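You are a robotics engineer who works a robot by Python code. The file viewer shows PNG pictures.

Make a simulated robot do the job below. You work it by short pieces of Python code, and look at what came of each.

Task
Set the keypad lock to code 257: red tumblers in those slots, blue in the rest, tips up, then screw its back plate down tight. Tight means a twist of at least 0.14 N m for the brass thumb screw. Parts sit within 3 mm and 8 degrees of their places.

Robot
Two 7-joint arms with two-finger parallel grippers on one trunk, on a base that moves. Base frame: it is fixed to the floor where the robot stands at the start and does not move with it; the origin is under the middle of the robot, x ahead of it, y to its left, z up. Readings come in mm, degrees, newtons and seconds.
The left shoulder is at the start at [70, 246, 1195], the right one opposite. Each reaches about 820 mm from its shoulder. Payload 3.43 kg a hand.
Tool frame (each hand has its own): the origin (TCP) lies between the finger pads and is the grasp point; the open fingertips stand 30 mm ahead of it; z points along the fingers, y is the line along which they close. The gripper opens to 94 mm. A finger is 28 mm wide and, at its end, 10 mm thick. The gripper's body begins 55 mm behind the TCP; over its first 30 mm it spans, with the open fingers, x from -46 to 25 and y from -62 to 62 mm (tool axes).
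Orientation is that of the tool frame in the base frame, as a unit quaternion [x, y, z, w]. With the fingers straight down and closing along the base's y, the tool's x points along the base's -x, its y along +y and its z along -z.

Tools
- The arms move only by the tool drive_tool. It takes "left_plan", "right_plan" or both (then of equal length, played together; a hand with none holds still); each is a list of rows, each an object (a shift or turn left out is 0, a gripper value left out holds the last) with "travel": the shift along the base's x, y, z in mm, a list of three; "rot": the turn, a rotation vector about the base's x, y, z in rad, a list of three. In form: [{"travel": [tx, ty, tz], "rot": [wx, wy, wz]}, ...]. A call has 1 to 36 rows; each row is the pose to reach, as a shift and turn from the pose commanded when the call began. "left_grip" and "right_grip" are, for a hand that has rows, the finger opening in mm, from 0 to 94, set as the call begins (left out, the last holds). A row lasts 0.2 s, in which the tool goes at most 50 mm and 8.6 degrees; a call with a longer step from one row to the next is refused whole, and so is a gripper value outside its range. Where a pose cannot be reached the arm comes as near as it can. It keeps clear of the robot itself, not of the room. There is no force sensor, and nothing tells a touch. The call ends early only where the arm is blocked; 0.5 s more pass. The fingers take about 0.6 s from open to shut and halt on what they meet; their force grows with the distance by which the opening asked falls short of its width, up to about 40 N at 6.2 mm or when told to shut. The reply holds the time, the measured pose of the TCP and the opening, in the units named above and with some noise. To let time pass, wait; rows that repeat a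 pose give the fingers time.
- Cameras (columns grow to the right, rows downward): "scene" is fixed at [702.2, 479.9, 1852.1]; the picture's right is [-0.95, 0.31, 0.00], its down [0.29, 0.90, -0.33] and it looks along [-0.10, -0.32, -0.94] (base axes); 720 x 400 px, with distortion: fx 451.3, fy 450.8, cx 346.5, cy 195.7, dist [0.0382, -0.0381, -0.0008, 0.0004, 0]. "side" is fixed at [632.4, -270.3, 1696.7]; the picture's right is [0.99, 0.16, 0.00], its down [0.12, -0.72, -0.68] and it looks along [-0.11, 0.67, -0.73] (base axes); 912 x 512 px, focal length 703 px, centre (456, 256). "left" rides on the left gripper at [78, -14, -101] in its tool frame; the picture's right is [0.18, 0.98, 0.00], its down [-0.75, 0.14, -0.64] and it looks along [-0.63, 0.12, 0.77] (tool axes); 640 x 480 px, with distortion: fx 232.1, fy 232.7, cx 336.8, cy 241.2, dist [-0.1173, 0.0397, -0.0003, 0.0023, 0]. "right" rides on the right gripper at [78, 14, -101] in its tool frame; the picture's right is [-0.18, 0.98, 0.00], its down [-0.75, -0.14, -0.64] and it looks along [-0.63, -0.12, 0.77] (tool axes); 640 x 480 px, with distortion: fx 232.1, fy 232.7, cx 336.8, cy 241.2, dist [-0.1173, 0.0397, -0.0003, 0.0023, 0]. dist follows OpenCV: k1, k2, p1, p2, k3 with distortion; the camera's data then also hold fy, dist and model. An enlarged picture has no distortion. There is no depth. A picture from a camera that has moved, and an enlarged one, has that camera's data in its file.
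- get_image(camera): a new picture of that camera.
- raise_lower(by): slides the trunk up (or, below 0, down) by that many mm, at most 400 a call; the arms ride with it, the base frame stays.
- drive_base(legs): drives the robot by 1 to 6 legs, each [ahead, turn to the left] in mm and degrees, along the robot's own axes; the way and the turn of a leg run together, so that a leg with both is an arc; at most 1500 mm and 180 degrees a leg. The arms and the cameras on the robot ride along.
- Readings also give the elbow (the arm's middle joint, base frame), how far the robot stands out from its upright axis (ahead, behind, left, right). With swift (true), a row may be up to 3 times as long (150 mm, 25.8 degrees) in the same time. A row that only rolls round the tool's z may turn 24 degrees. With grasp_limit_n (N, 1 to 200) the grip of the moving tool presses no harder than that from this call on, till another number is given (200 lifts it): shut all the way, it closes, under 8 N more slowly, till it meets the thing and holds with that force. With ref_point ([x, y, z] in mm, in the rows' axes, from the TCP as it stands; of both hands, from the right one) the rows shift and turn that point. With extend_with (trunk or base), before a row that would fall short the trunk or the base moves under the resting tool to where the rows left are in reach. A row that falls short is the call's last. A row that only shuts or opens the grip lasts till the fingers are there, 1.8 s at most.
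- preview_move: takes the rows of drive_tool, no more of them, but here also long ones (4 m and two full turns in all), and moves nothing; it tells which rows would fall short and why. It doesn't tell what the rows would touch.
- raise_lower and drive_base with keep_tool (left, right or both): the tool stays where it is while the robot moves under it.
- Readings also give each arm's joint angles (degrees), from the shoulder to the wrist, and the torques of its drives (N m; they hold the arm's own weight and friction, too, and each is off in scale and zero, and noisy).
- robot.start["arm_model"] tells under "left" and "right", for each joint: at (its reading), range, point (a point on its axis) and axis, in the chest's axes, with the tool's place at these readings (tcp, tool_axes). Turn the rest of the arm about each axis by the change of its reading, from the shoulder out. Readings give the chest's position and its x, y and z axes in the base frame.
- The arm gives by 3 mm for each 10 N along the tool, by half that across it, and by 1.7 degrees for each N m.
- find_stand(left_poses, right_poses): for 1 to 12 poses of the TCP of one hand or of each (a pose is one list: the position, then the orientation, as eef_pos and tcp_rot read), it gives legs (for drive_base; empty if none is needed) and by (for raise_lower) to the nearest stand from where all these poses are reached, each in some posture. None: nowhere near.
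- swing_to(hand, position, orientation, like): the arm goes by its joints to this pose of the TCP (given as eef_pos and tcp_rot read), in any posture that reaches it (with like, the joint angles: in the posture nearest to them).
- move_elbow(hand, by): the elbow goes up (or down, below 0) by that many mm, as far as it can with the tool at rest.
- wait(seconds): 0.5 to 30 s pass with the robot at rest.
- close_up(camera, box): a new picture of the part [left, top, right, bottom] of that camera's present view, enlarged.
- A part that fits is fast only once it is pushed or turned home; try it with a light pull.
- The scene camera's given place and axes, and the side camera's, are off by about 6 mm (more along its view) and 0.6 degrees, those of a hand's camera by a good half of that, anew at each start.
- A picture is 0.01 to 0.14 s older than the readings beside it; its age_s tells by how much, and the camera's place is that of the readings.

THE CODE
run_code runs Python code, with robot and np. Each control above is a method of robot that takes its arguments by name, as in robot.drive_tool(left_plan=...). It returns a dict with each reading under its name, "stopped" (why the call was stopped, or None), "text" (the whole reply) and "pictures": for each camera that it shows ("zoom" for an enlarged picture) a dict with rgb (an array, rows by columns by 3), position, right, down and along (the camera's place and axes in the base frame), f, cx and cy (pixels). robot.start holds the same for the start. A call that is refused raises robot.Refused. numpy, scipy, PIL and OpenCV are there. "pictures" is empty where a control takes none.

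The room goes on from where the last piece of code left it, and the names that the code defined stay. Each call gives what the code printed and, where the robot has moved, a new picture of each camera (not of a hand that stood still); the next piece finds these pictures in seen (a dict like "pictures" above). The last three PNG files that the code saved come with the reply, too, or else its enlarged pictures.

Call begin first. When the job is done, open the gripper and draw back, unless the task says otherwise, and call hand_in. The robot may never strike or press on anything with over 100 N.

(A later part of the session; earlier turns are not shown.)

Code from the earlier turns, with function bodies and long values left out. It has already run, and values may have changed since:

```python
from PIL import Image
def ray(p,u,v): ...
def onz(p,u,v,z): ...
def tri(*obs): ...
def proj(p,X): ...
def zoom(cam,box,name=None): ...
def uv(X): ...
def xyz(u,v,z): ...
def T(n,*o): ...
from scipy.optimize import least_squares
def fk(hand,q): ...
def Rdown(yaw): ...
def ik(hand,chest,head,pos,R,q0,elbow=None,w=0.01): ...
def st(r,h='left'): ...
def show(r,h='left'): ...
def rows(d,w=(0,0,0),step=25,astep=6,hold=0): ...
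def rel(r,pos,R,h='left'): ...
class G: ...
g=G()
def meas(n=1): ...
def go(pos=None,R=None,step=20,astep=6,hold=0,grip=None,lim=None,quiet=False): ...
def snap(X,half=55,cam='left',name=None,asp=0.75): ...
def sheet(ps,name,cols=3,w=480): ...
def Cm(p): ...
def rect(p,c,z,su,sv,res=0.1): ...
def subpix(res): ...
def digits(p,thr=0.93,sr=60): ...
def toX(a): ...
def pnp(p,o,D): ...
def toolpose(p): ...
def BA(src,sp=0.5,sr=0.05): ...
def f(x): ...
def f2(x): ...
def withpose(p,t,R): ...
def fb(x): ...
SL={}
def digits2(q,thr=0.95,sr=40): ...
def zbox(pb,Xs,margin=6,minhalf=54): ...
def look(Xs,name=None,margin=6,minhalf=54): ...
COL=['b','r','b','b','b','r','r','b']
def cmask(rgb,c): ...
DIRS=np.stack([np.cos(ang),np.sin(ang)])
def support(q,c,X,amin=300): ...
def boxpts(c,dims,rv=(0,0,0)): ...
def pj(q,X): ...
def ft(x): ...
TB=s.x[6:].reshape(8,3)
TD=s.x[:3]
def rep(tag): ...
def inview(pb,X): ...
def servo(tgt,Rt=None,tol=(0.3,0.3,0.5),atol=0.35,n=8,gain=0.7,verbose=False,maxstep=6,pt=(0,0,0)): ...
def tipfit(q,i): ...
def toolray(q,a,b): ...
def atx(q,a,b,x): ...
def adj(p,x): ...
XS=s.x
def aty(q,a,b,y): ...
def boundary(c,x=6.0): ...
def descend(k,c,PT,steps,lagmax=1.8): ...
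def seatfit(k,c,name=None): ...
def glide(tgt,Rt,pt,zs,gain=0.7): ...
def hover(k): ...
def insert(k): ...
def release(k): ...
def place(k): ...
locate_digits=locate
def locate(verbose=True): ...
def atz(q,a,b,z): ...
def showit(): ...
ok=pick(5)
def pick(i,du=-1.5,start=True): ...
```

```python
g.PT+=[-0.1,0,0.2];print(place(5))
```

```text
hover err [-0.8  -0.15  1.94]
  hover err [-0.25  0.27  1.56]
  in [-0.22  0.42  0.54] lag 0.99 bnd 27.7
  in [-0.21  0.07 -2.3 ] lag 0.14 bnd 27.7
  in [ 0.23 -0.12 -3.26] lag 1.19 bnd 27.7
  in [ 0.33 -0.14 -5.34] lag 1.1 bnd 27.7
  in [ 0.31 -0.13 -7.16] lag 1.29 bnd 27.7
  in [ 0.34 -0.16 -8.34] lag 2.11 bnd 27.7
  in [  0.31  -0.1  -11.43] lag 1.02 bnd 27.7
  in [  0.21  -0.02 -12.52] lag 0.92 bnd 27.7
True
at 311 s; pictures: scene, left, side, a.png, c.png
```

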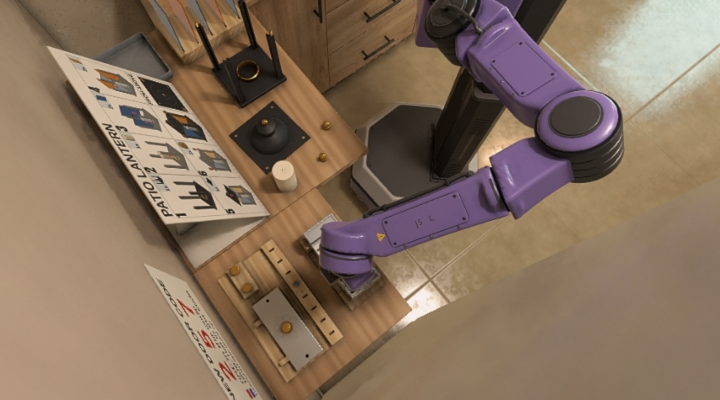

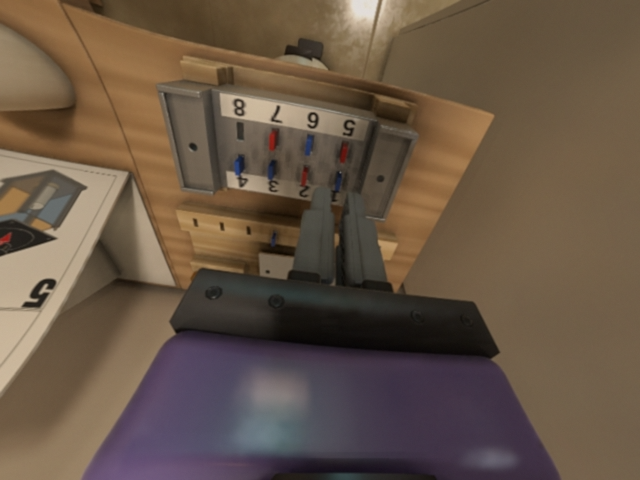

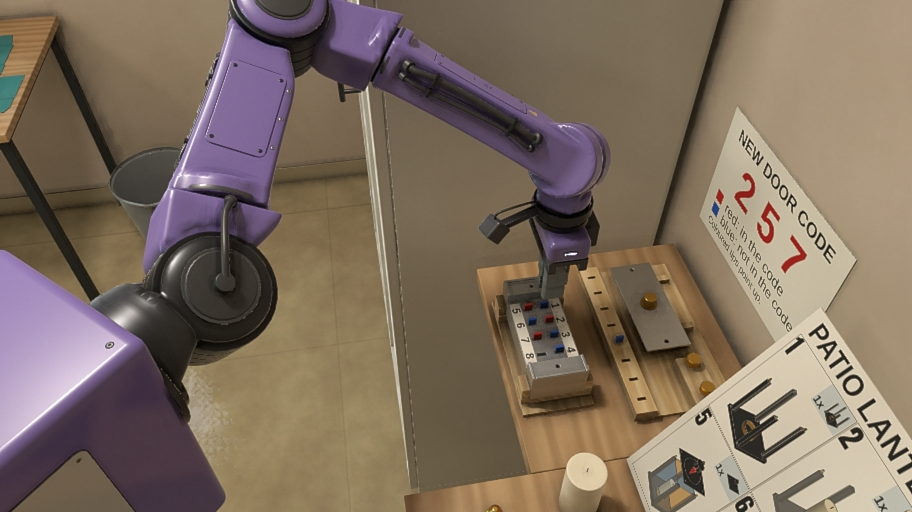

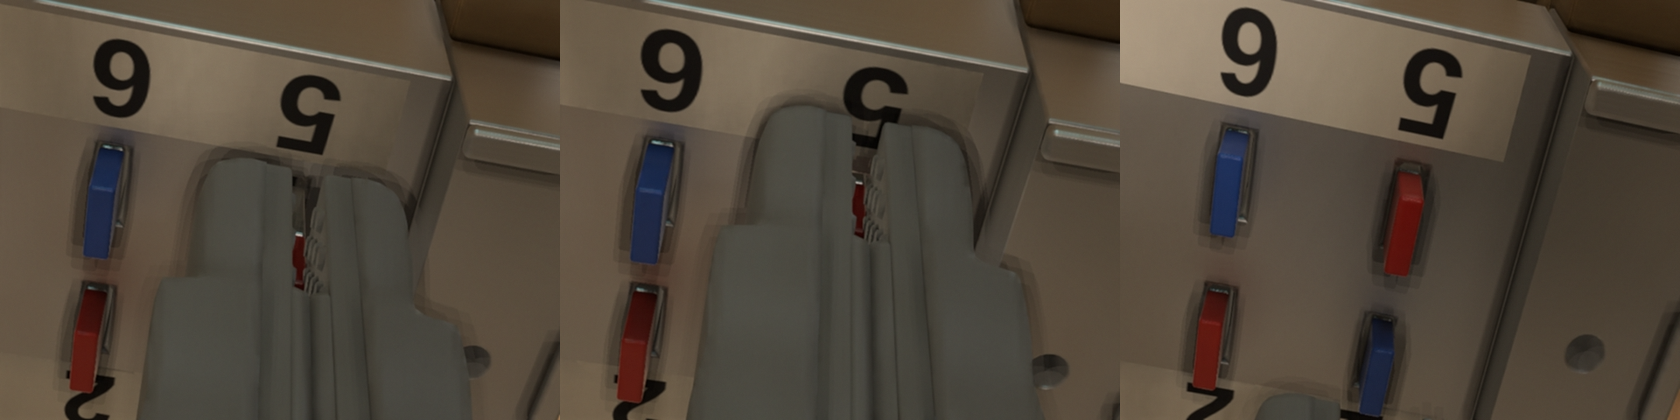

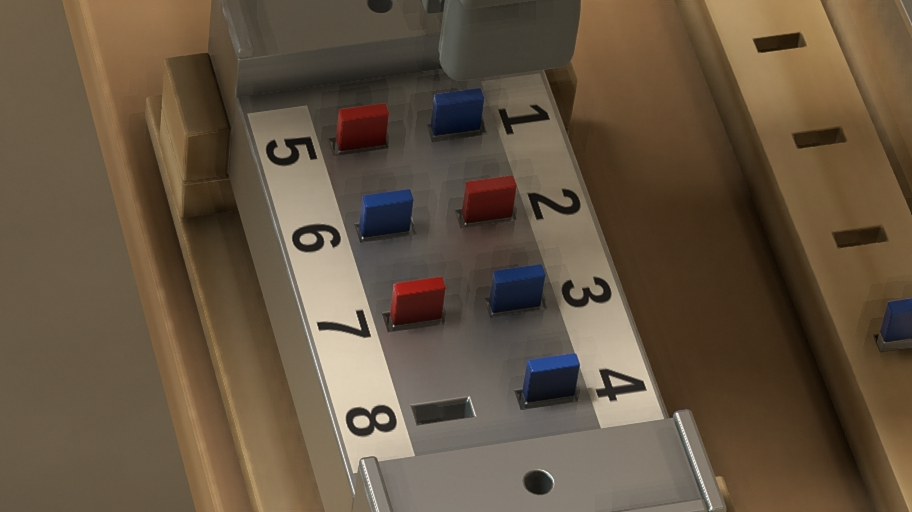

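```python
ok=pick(4);print(ok)
if ok: print(place(8))
else: showit()
```

```text
loc [823.12  56.06 967.86] rot [ 0.03 -0.17 -0.22] n 4 rms 0.04 corr [ 1.08 -0.63  1.21] cmd [821.06  55.19 967.59] f 655.7
tip [825.19  57.11] 1.3545967343561642 map [825.22  57.14 930.5 ]
  servo 0 err [ 0.08 -0.35 -0.14] ang [0.1  0.25 0.07] ok
loc [823.8   57.39 953.75] rot [-0.03 -0.11 -0.23] n 4 rms 0.03 corr [ 0.35 -1.06 -0.29] cmd [820.88  55.88 954.33] f 587.3
top in tool [-1.36 -0.26 23.25] grip 2.6
boundary shut 30.3 lifted 30.35 pred 29.85 PT [-1.34  0.1  46.95] grip 2.6
left t 322.0 uvz [ 822.64   57.07 1016.5 ] rot [-0.02 -0.11 -0.27] grip 2.6 q [48.0, 110.1, 112.8, 93.4, -52.3, -85.7, 52.0] elb [ 524.  179. 1303.] stop None
True
  hover err [-0.17  0.79  3.64]
  hover err [ 0.58 -0.43  2.16]
  hover err [-0.04 -0.48  2.46]
  hover err [1.   0.66 1.75]
  hover err [ 0.33 -0.14  2.42]
  in [ 0.03  0.41 -0.66] lag -1.08 bnd 30.4
  in [ 0.02  0.34 -1.89] lag -0.31 bnd 30.4
  in [ 0.19  0.35 -4.68] lag -1.1 bnd 30.4
  in [-0.1  -0.17 -6.17] lag -0.58 bnd 30.35
  in [-0.39 -0.34 -8.56] lag -0.98 bnd 30.35
  in [  0.17   0.26 -10.87] lag -1.29 bnd 30.4
  in [  0.1   -0.37 -11.92] lag -1.33 bnd 30.35
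  in [  0.14  -0.38 -11.94] lag -0.36 bnd 30.35
  in [ -0.03  -0.07 -12.79] lag -0.21 bnd 30.45
True
at 346 s; pictures: scene, left, side, a.png, c.png
```

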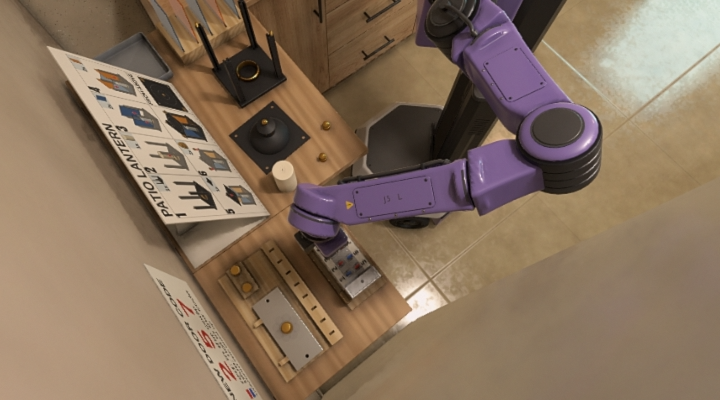

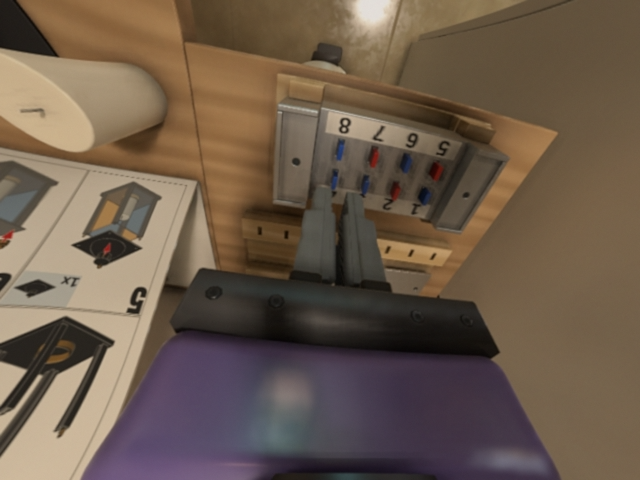

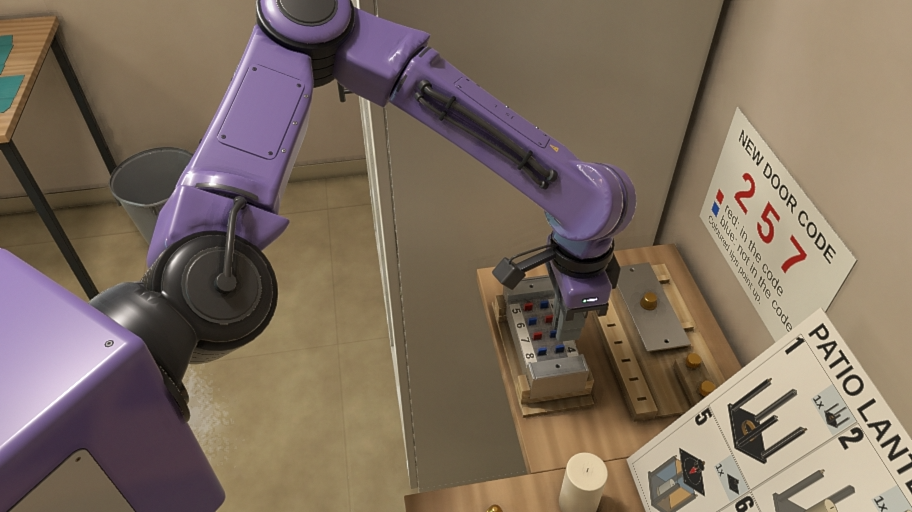

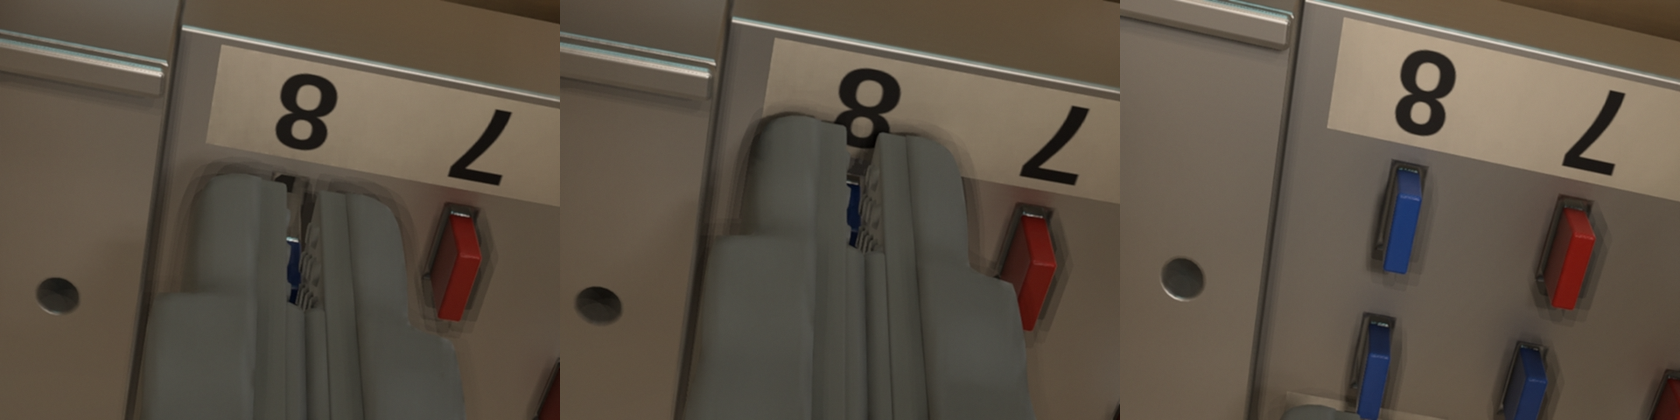

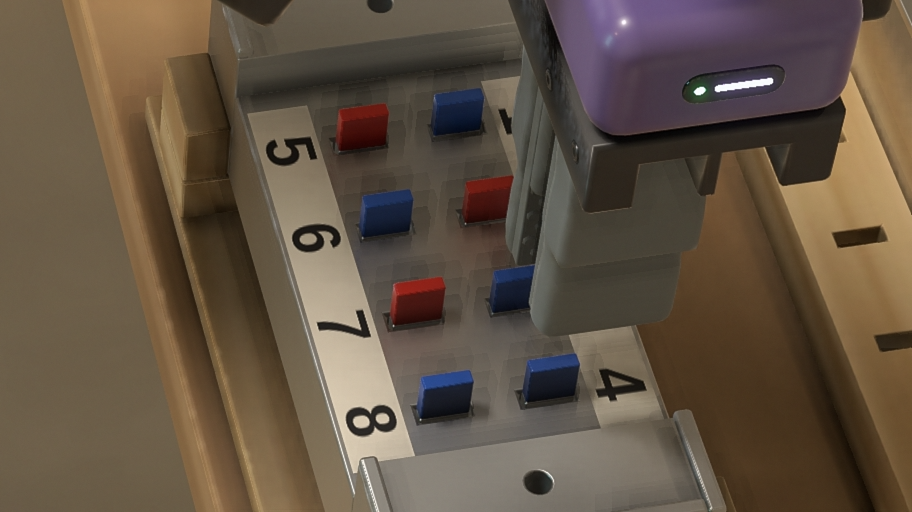

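```python
locate=locate_digits
go(grip=94,hold=2,quiet=True)
LV=[]
for (u_,v_,z_) in [(790,25,1025),(790,140,1025),(730,140,1030),(730,10,1030)]:
    go(xyz(u_,v_,z_),hold=1,quiet=True);locate()
    LV.append({'A':look(np.array([xyz(a,b,962) for a in (682,758) for b in (127,158)])),'B':look(np.array([xyz(a,b,962) for a in (682,758) for b in (-14,17)])),'T':look(np.array([xyz(a,b,955) for a in (700,740) for b in (30,115)])),'ok':g.ok})
sheet([rect(LV[i]['A'],(720,141),963,42,20,0.1) for i in (1,2)]+[rect(LV[i]['B'],(720,3),963,42,20,0.1) for i in (0,3)],'a.png',cols=2,w=840)
sheet([LV[1]['A'],LV[2]['A'],LV[0]['B'],LV[3]['B']],'b.png',cols=2,w=640)
# heights of the set tumblers from all views
for k in range(1,9):
    c='r' if k in (2,5,7) else 'b';o_=[]
    for lv in LV:
        s_=support(lv['T'],c,toX(SL[k]+[0,0,6]),amin=100)
        if s_ is not None and lv['ok']: o_.append((lv['T'],s_))
    s=least_squares(lambda x:np.concatenate([(pj(q,boxpts(SL[k]+x,TD))@DIRS).max(0)-s_ for q,s_ in o_]),[0,0,11],loss='cauchy');print(k,c,s.x,len(o_))
```

```text
loc [ 791.65   27.3  1024.73] rot [-0.2   0.14 -0.14] n 8 rms 0.04 corr [-1.16 -0.68 -0.57] cmd [ 790.   25. 1025.] f 632.8
loc [ 793.13  140.44 1023.61] rot [-0.25  0.17 -0.16] n 4 rms 0.04 corr [-0.45 -0.87  0.49] cmd [ 790.  140. 1025.] f 931.3
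loc [ 731.62  142.17 1029.17] rot [-0.19  0.07 -0.16] n 5 rms 0.03 corr [-0.09  0.65  0.86] cmd [ 730.  140. 1030.] f 871.9
loc [ 731.33   11.76 1029.58] rot [-0.11  0.17 -0.14] n 6 rms 0.04 corr [-0.21  0.34  0.88] cmd [ 730.   10. 1030.] f 1007.0
1 b [-0.42  0.4  11.19] 4
2 r [ 0.01 -0.19 11.04] 4
3 b [-0.57 -0.27 11.21] 4
4 b [ 0.25  0.35 11.26] 4
5 r [ 0.24 -0.17 11.1 ] 4
6 b [-0.65 -0.11 11.27] 4
7 r [ 0.25  0.15 11.16] 4
8 b [-0.29  0.11 11.24] 4
at 354 s; pictures: scene, left, side, a.png, b.png
```

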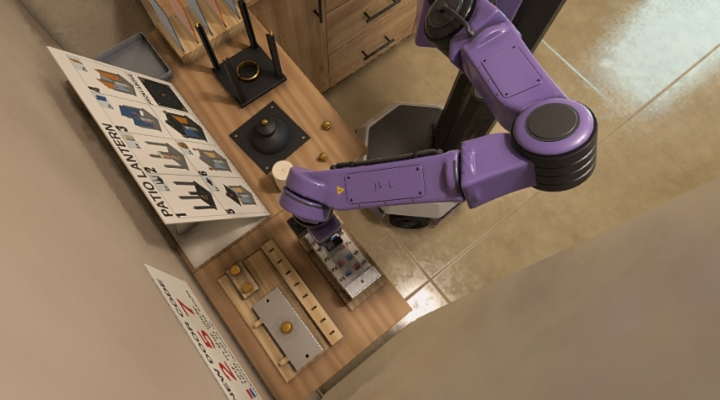

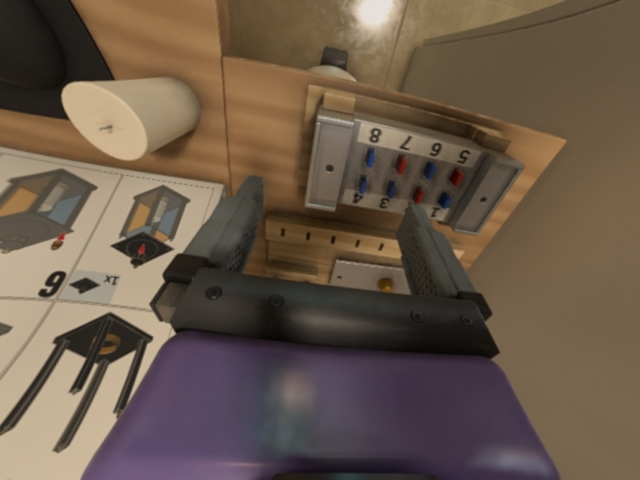

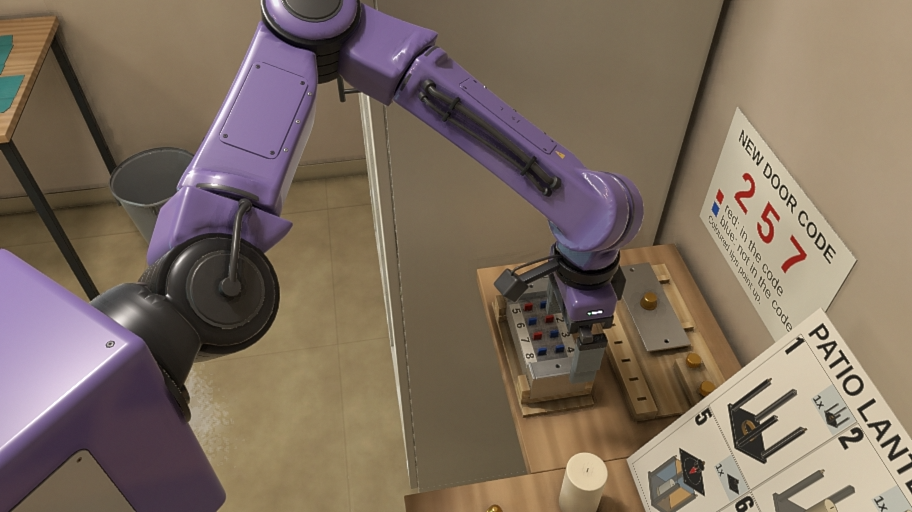

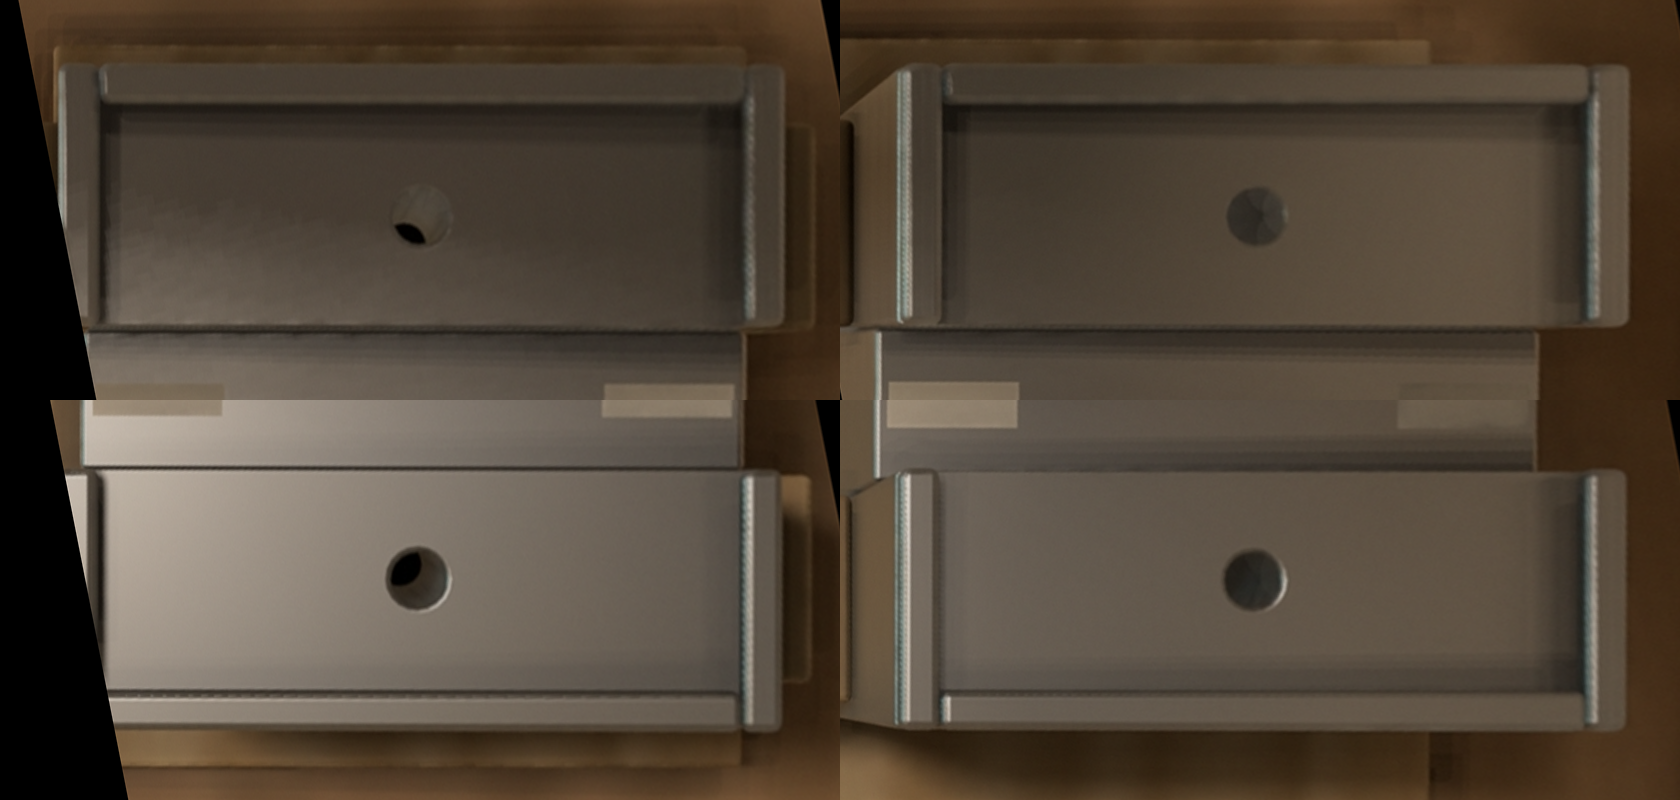

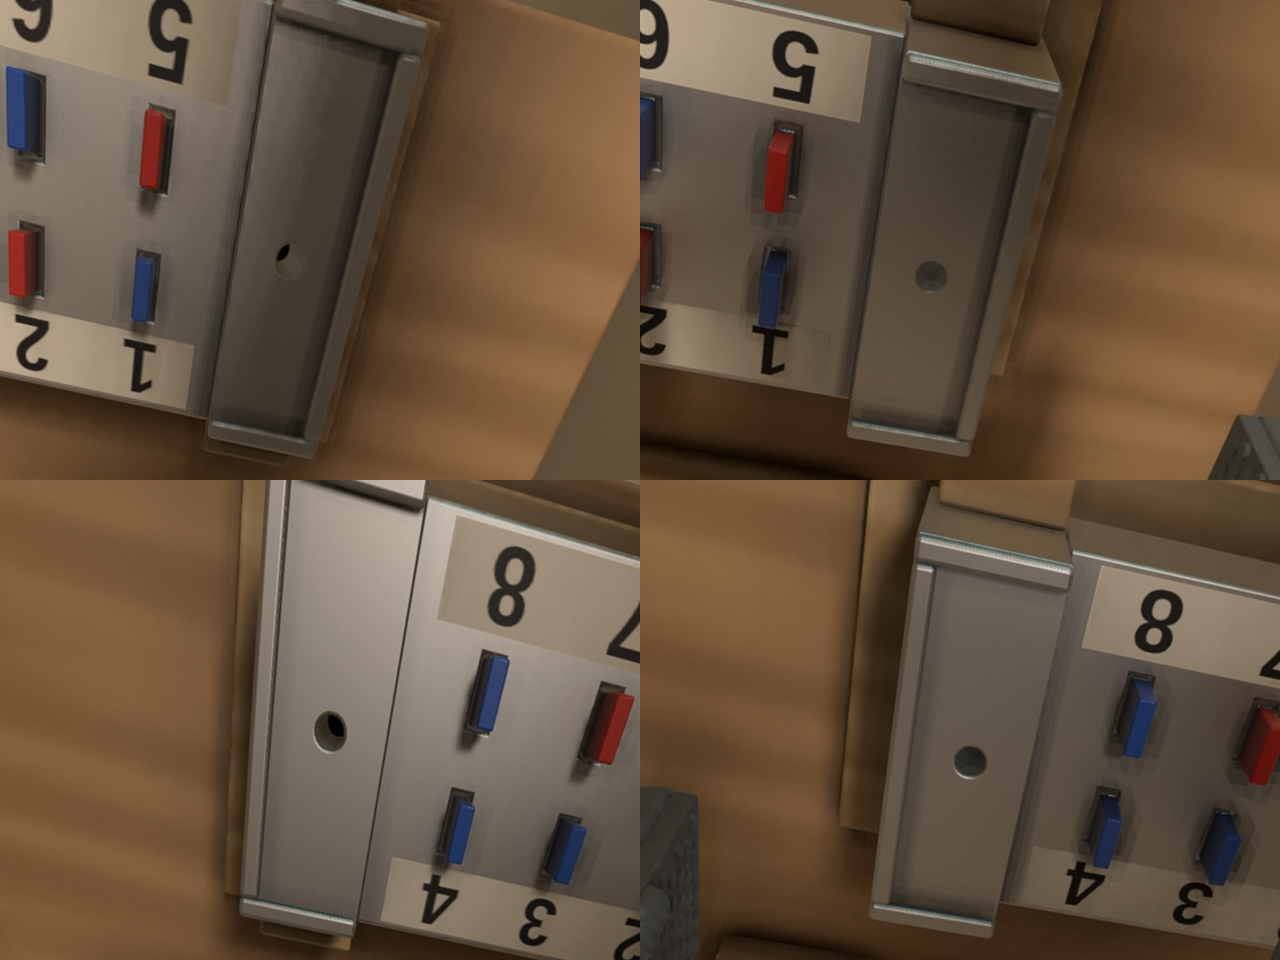

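```python
HA=np.array([720.25,139.5,962.]);HB=np.array([719.95,5.1,962.])
PV=[]
for (u_,v_,z_) in [(850,20,1030),(850,110,1010),(835,75,975)]:
    go(xyz(u_,v_,max(z_,1030)),quiet=True);go(xyz(u_,v_,z_),hold=1,quiet=True);locate()
    PV.append({'all':look(np.array([xyz(a,b,917) for a in (850,925) for b in (30,200)])),'k':look(xyz(889,115,925)),'A':look(xyz(889,182,917)),'B':look(xyz(889,48,917)),'s':look(xyz(907,-19,925)),'ok':g.ok})
Image.fromarray(np.hstack([rect(pv['all'],(889,115),917,45,90,0.15) for pv in PV])).save('a.png')
sheet([pv[k] for k in 'ks' for pv in PV],'b.png',cols=3,w=640)
sp=adj(snap(xyz(900,20,925),half=76,cam='side',name='c.png'),XS)
```

```text
loc [ 852.32   20.25 1030.31] rot [-0.22  0.16 -0.18] n 4 rms 0.02 corr [-0.21 -0.44  0.58] cmd [ 850.   20. 1030.] f 864.0
no digits in view
loc [836.92  74.4  975.35] rot [-0.12  0.08 -0.17] n 3 rms 0.02 corr [-0.72 -0.43 -1.01] cmd [835.  75. 975.] f 840.6
at 361 s; pictures: scene, left, side, a.png, b.png, c.png
```

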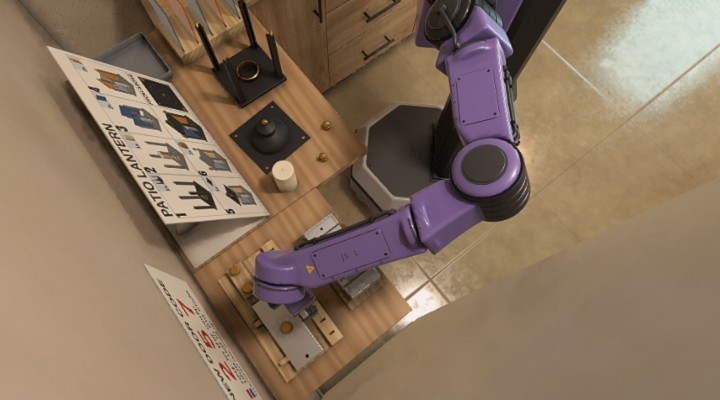

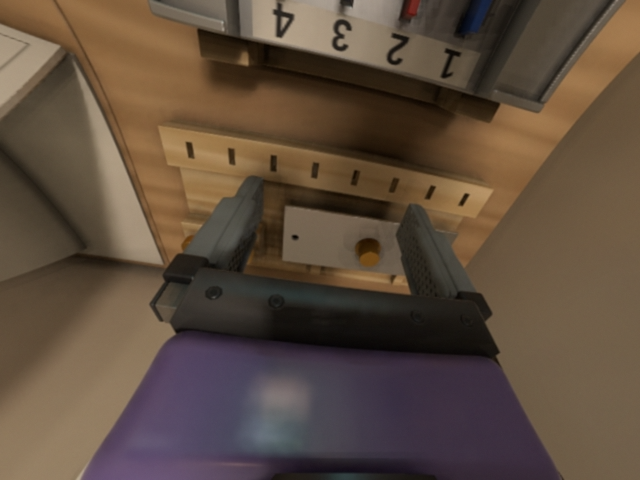

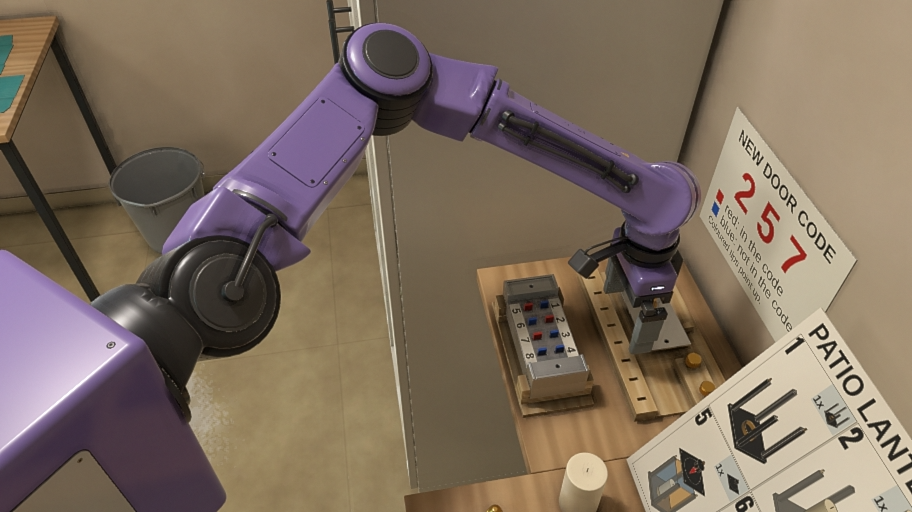

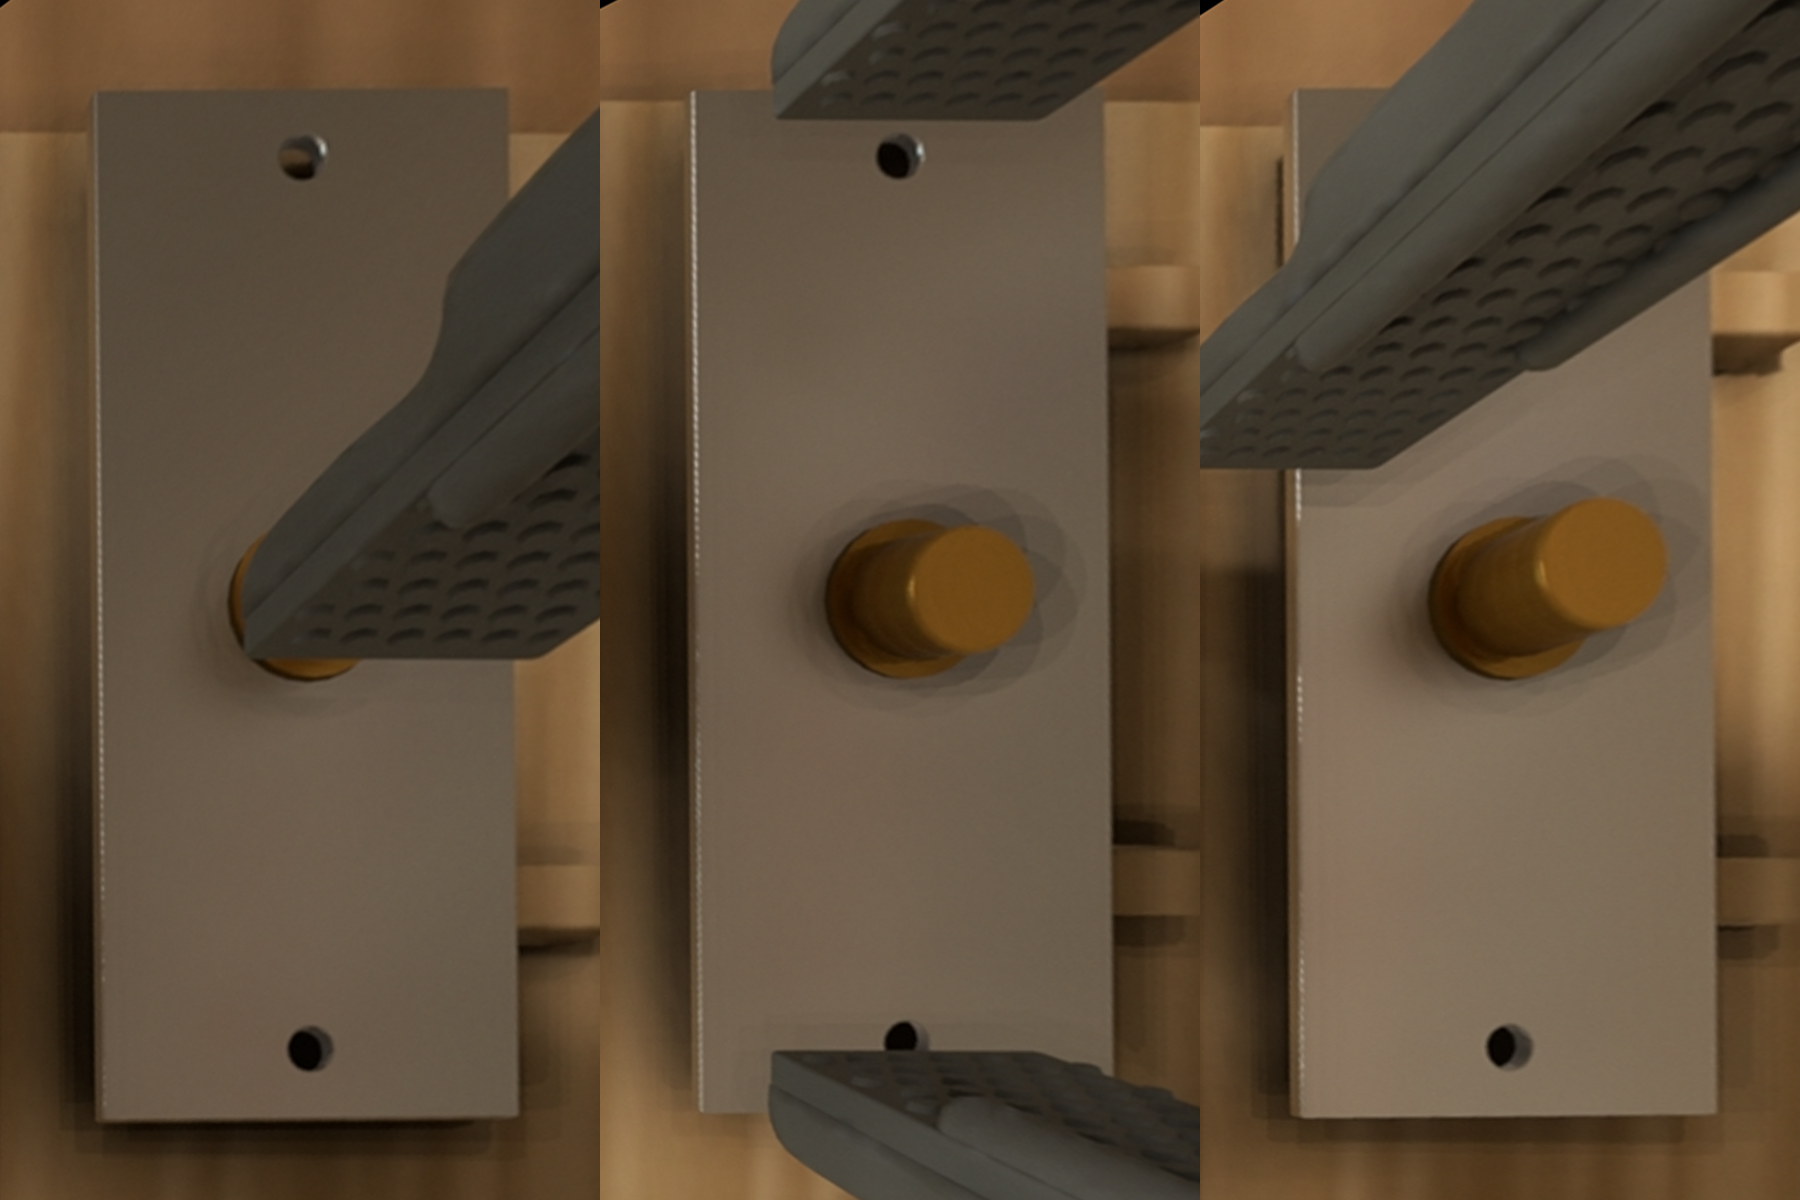

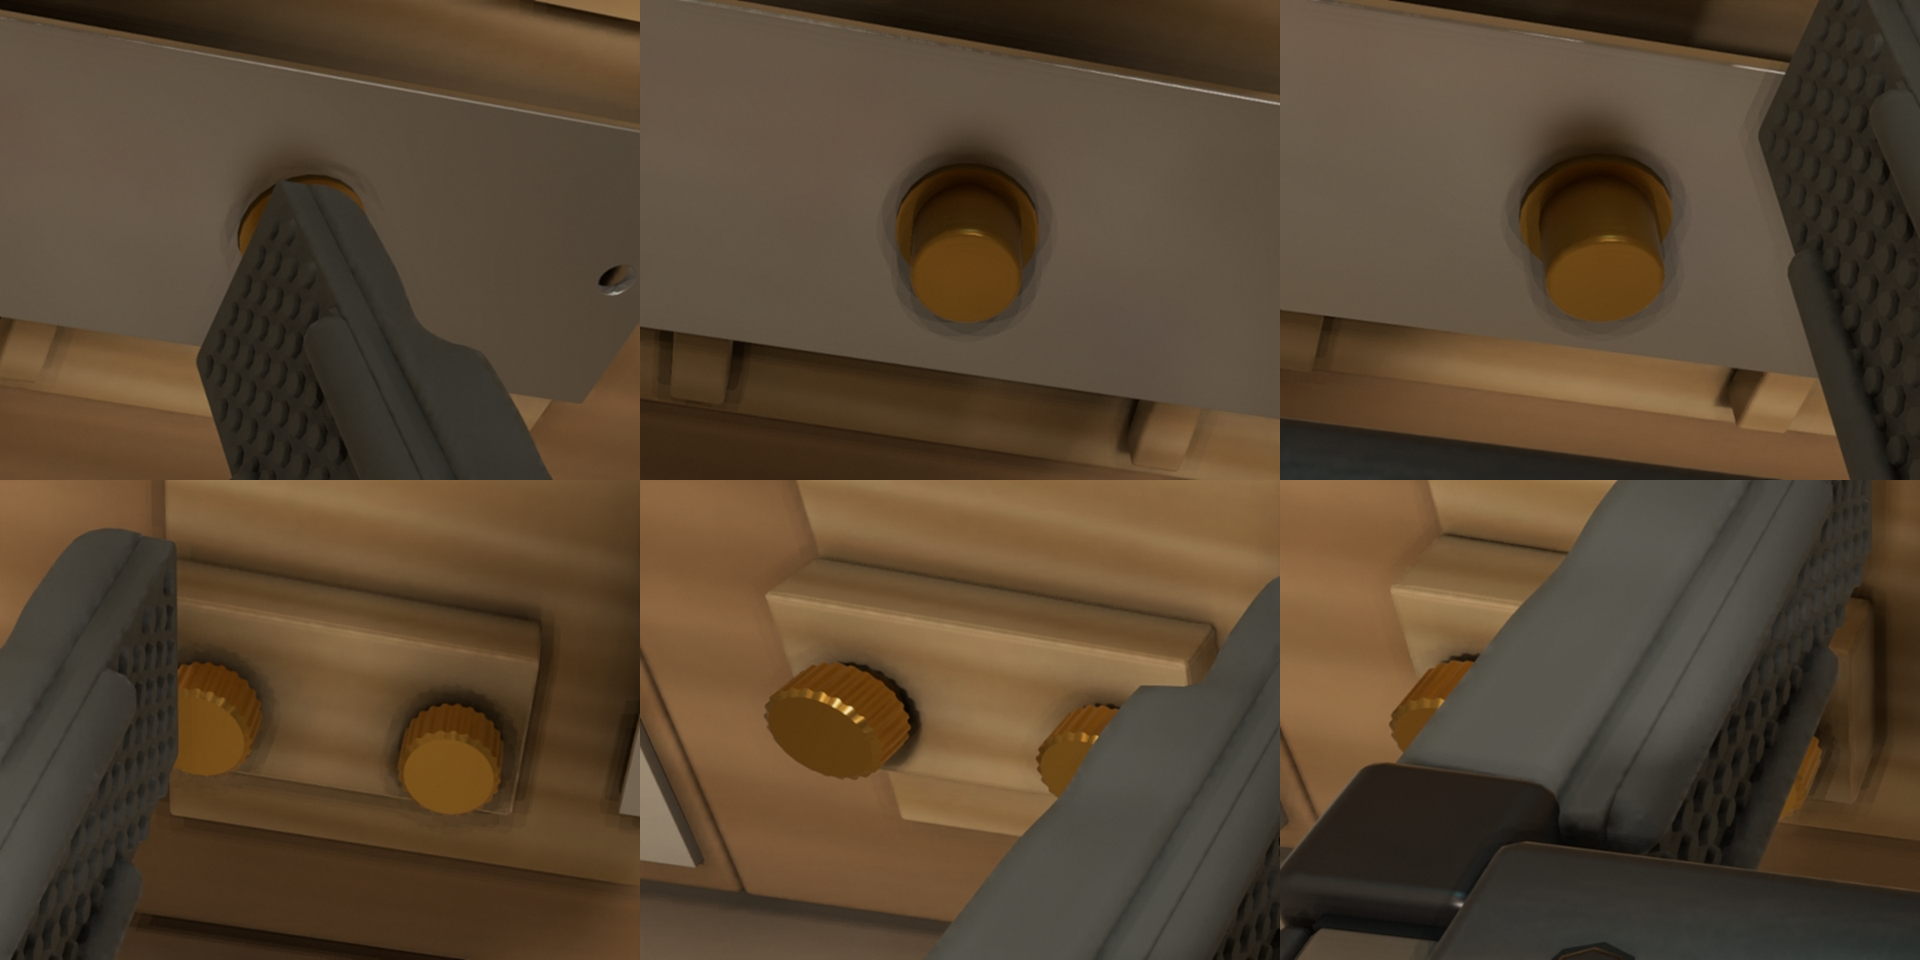

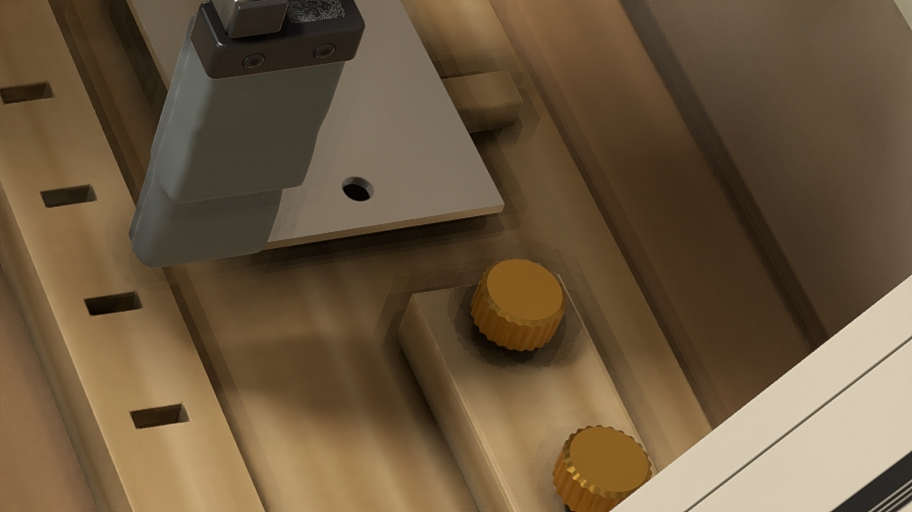

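```python
go(xyz(835,75,1030),quiet=True)
CV=[]
for (u_,v_,z_) in [(760,72,1030),(718,71,1010),(718,5,1010),(718,138,1010)]:
    go(xyz(u_,v_,z_),hold=1,quiet=True);locate()
    CV.append({'A':look(xyz(680,142,935),margin=45),'B':look(xyz(680,2,935),margin=45),'full':g.pb})
sheet([cv['A'] for cv in CV],'a.png',cols=2,w=640);sheet([cv['B'] for cv in CV],'b.png',cols=2,w=640)
```

```text
loc [ 763.52   72.82 1030.68] rot [-0.26  0.12 -0.14] n 8 rms 0.05 corr [-0.5   0.21  0.76] cmd [ 760.   72. 1030.] f 758.2
loc [ 721.49   71.29 1010.85] rot [-0.17  0.08 -0.15] n 4 rms 0.01 corr [ 0.04 -0.26  0.3 ] cmd [ 718.   71. 1010.] f 978.5
loc [ 719.92    5.68 1010.76] rot [-0.31  0.08 -0.19] n 4 rms 0.04 corr [-0.59 -0.79  0.75] cmd [ 718.    5. 1010.] f 996.6
loc [ 719.06  141.16 1009.7 ] rot [-0.26  0.09 -0.15] n 4 rms 0.02 corr [-0.69  0.07 -0.82] cmd [ 718.  138. 1010.] f 898.3
at 369 s; pictures: scene, left, side, a.png, b.png
```

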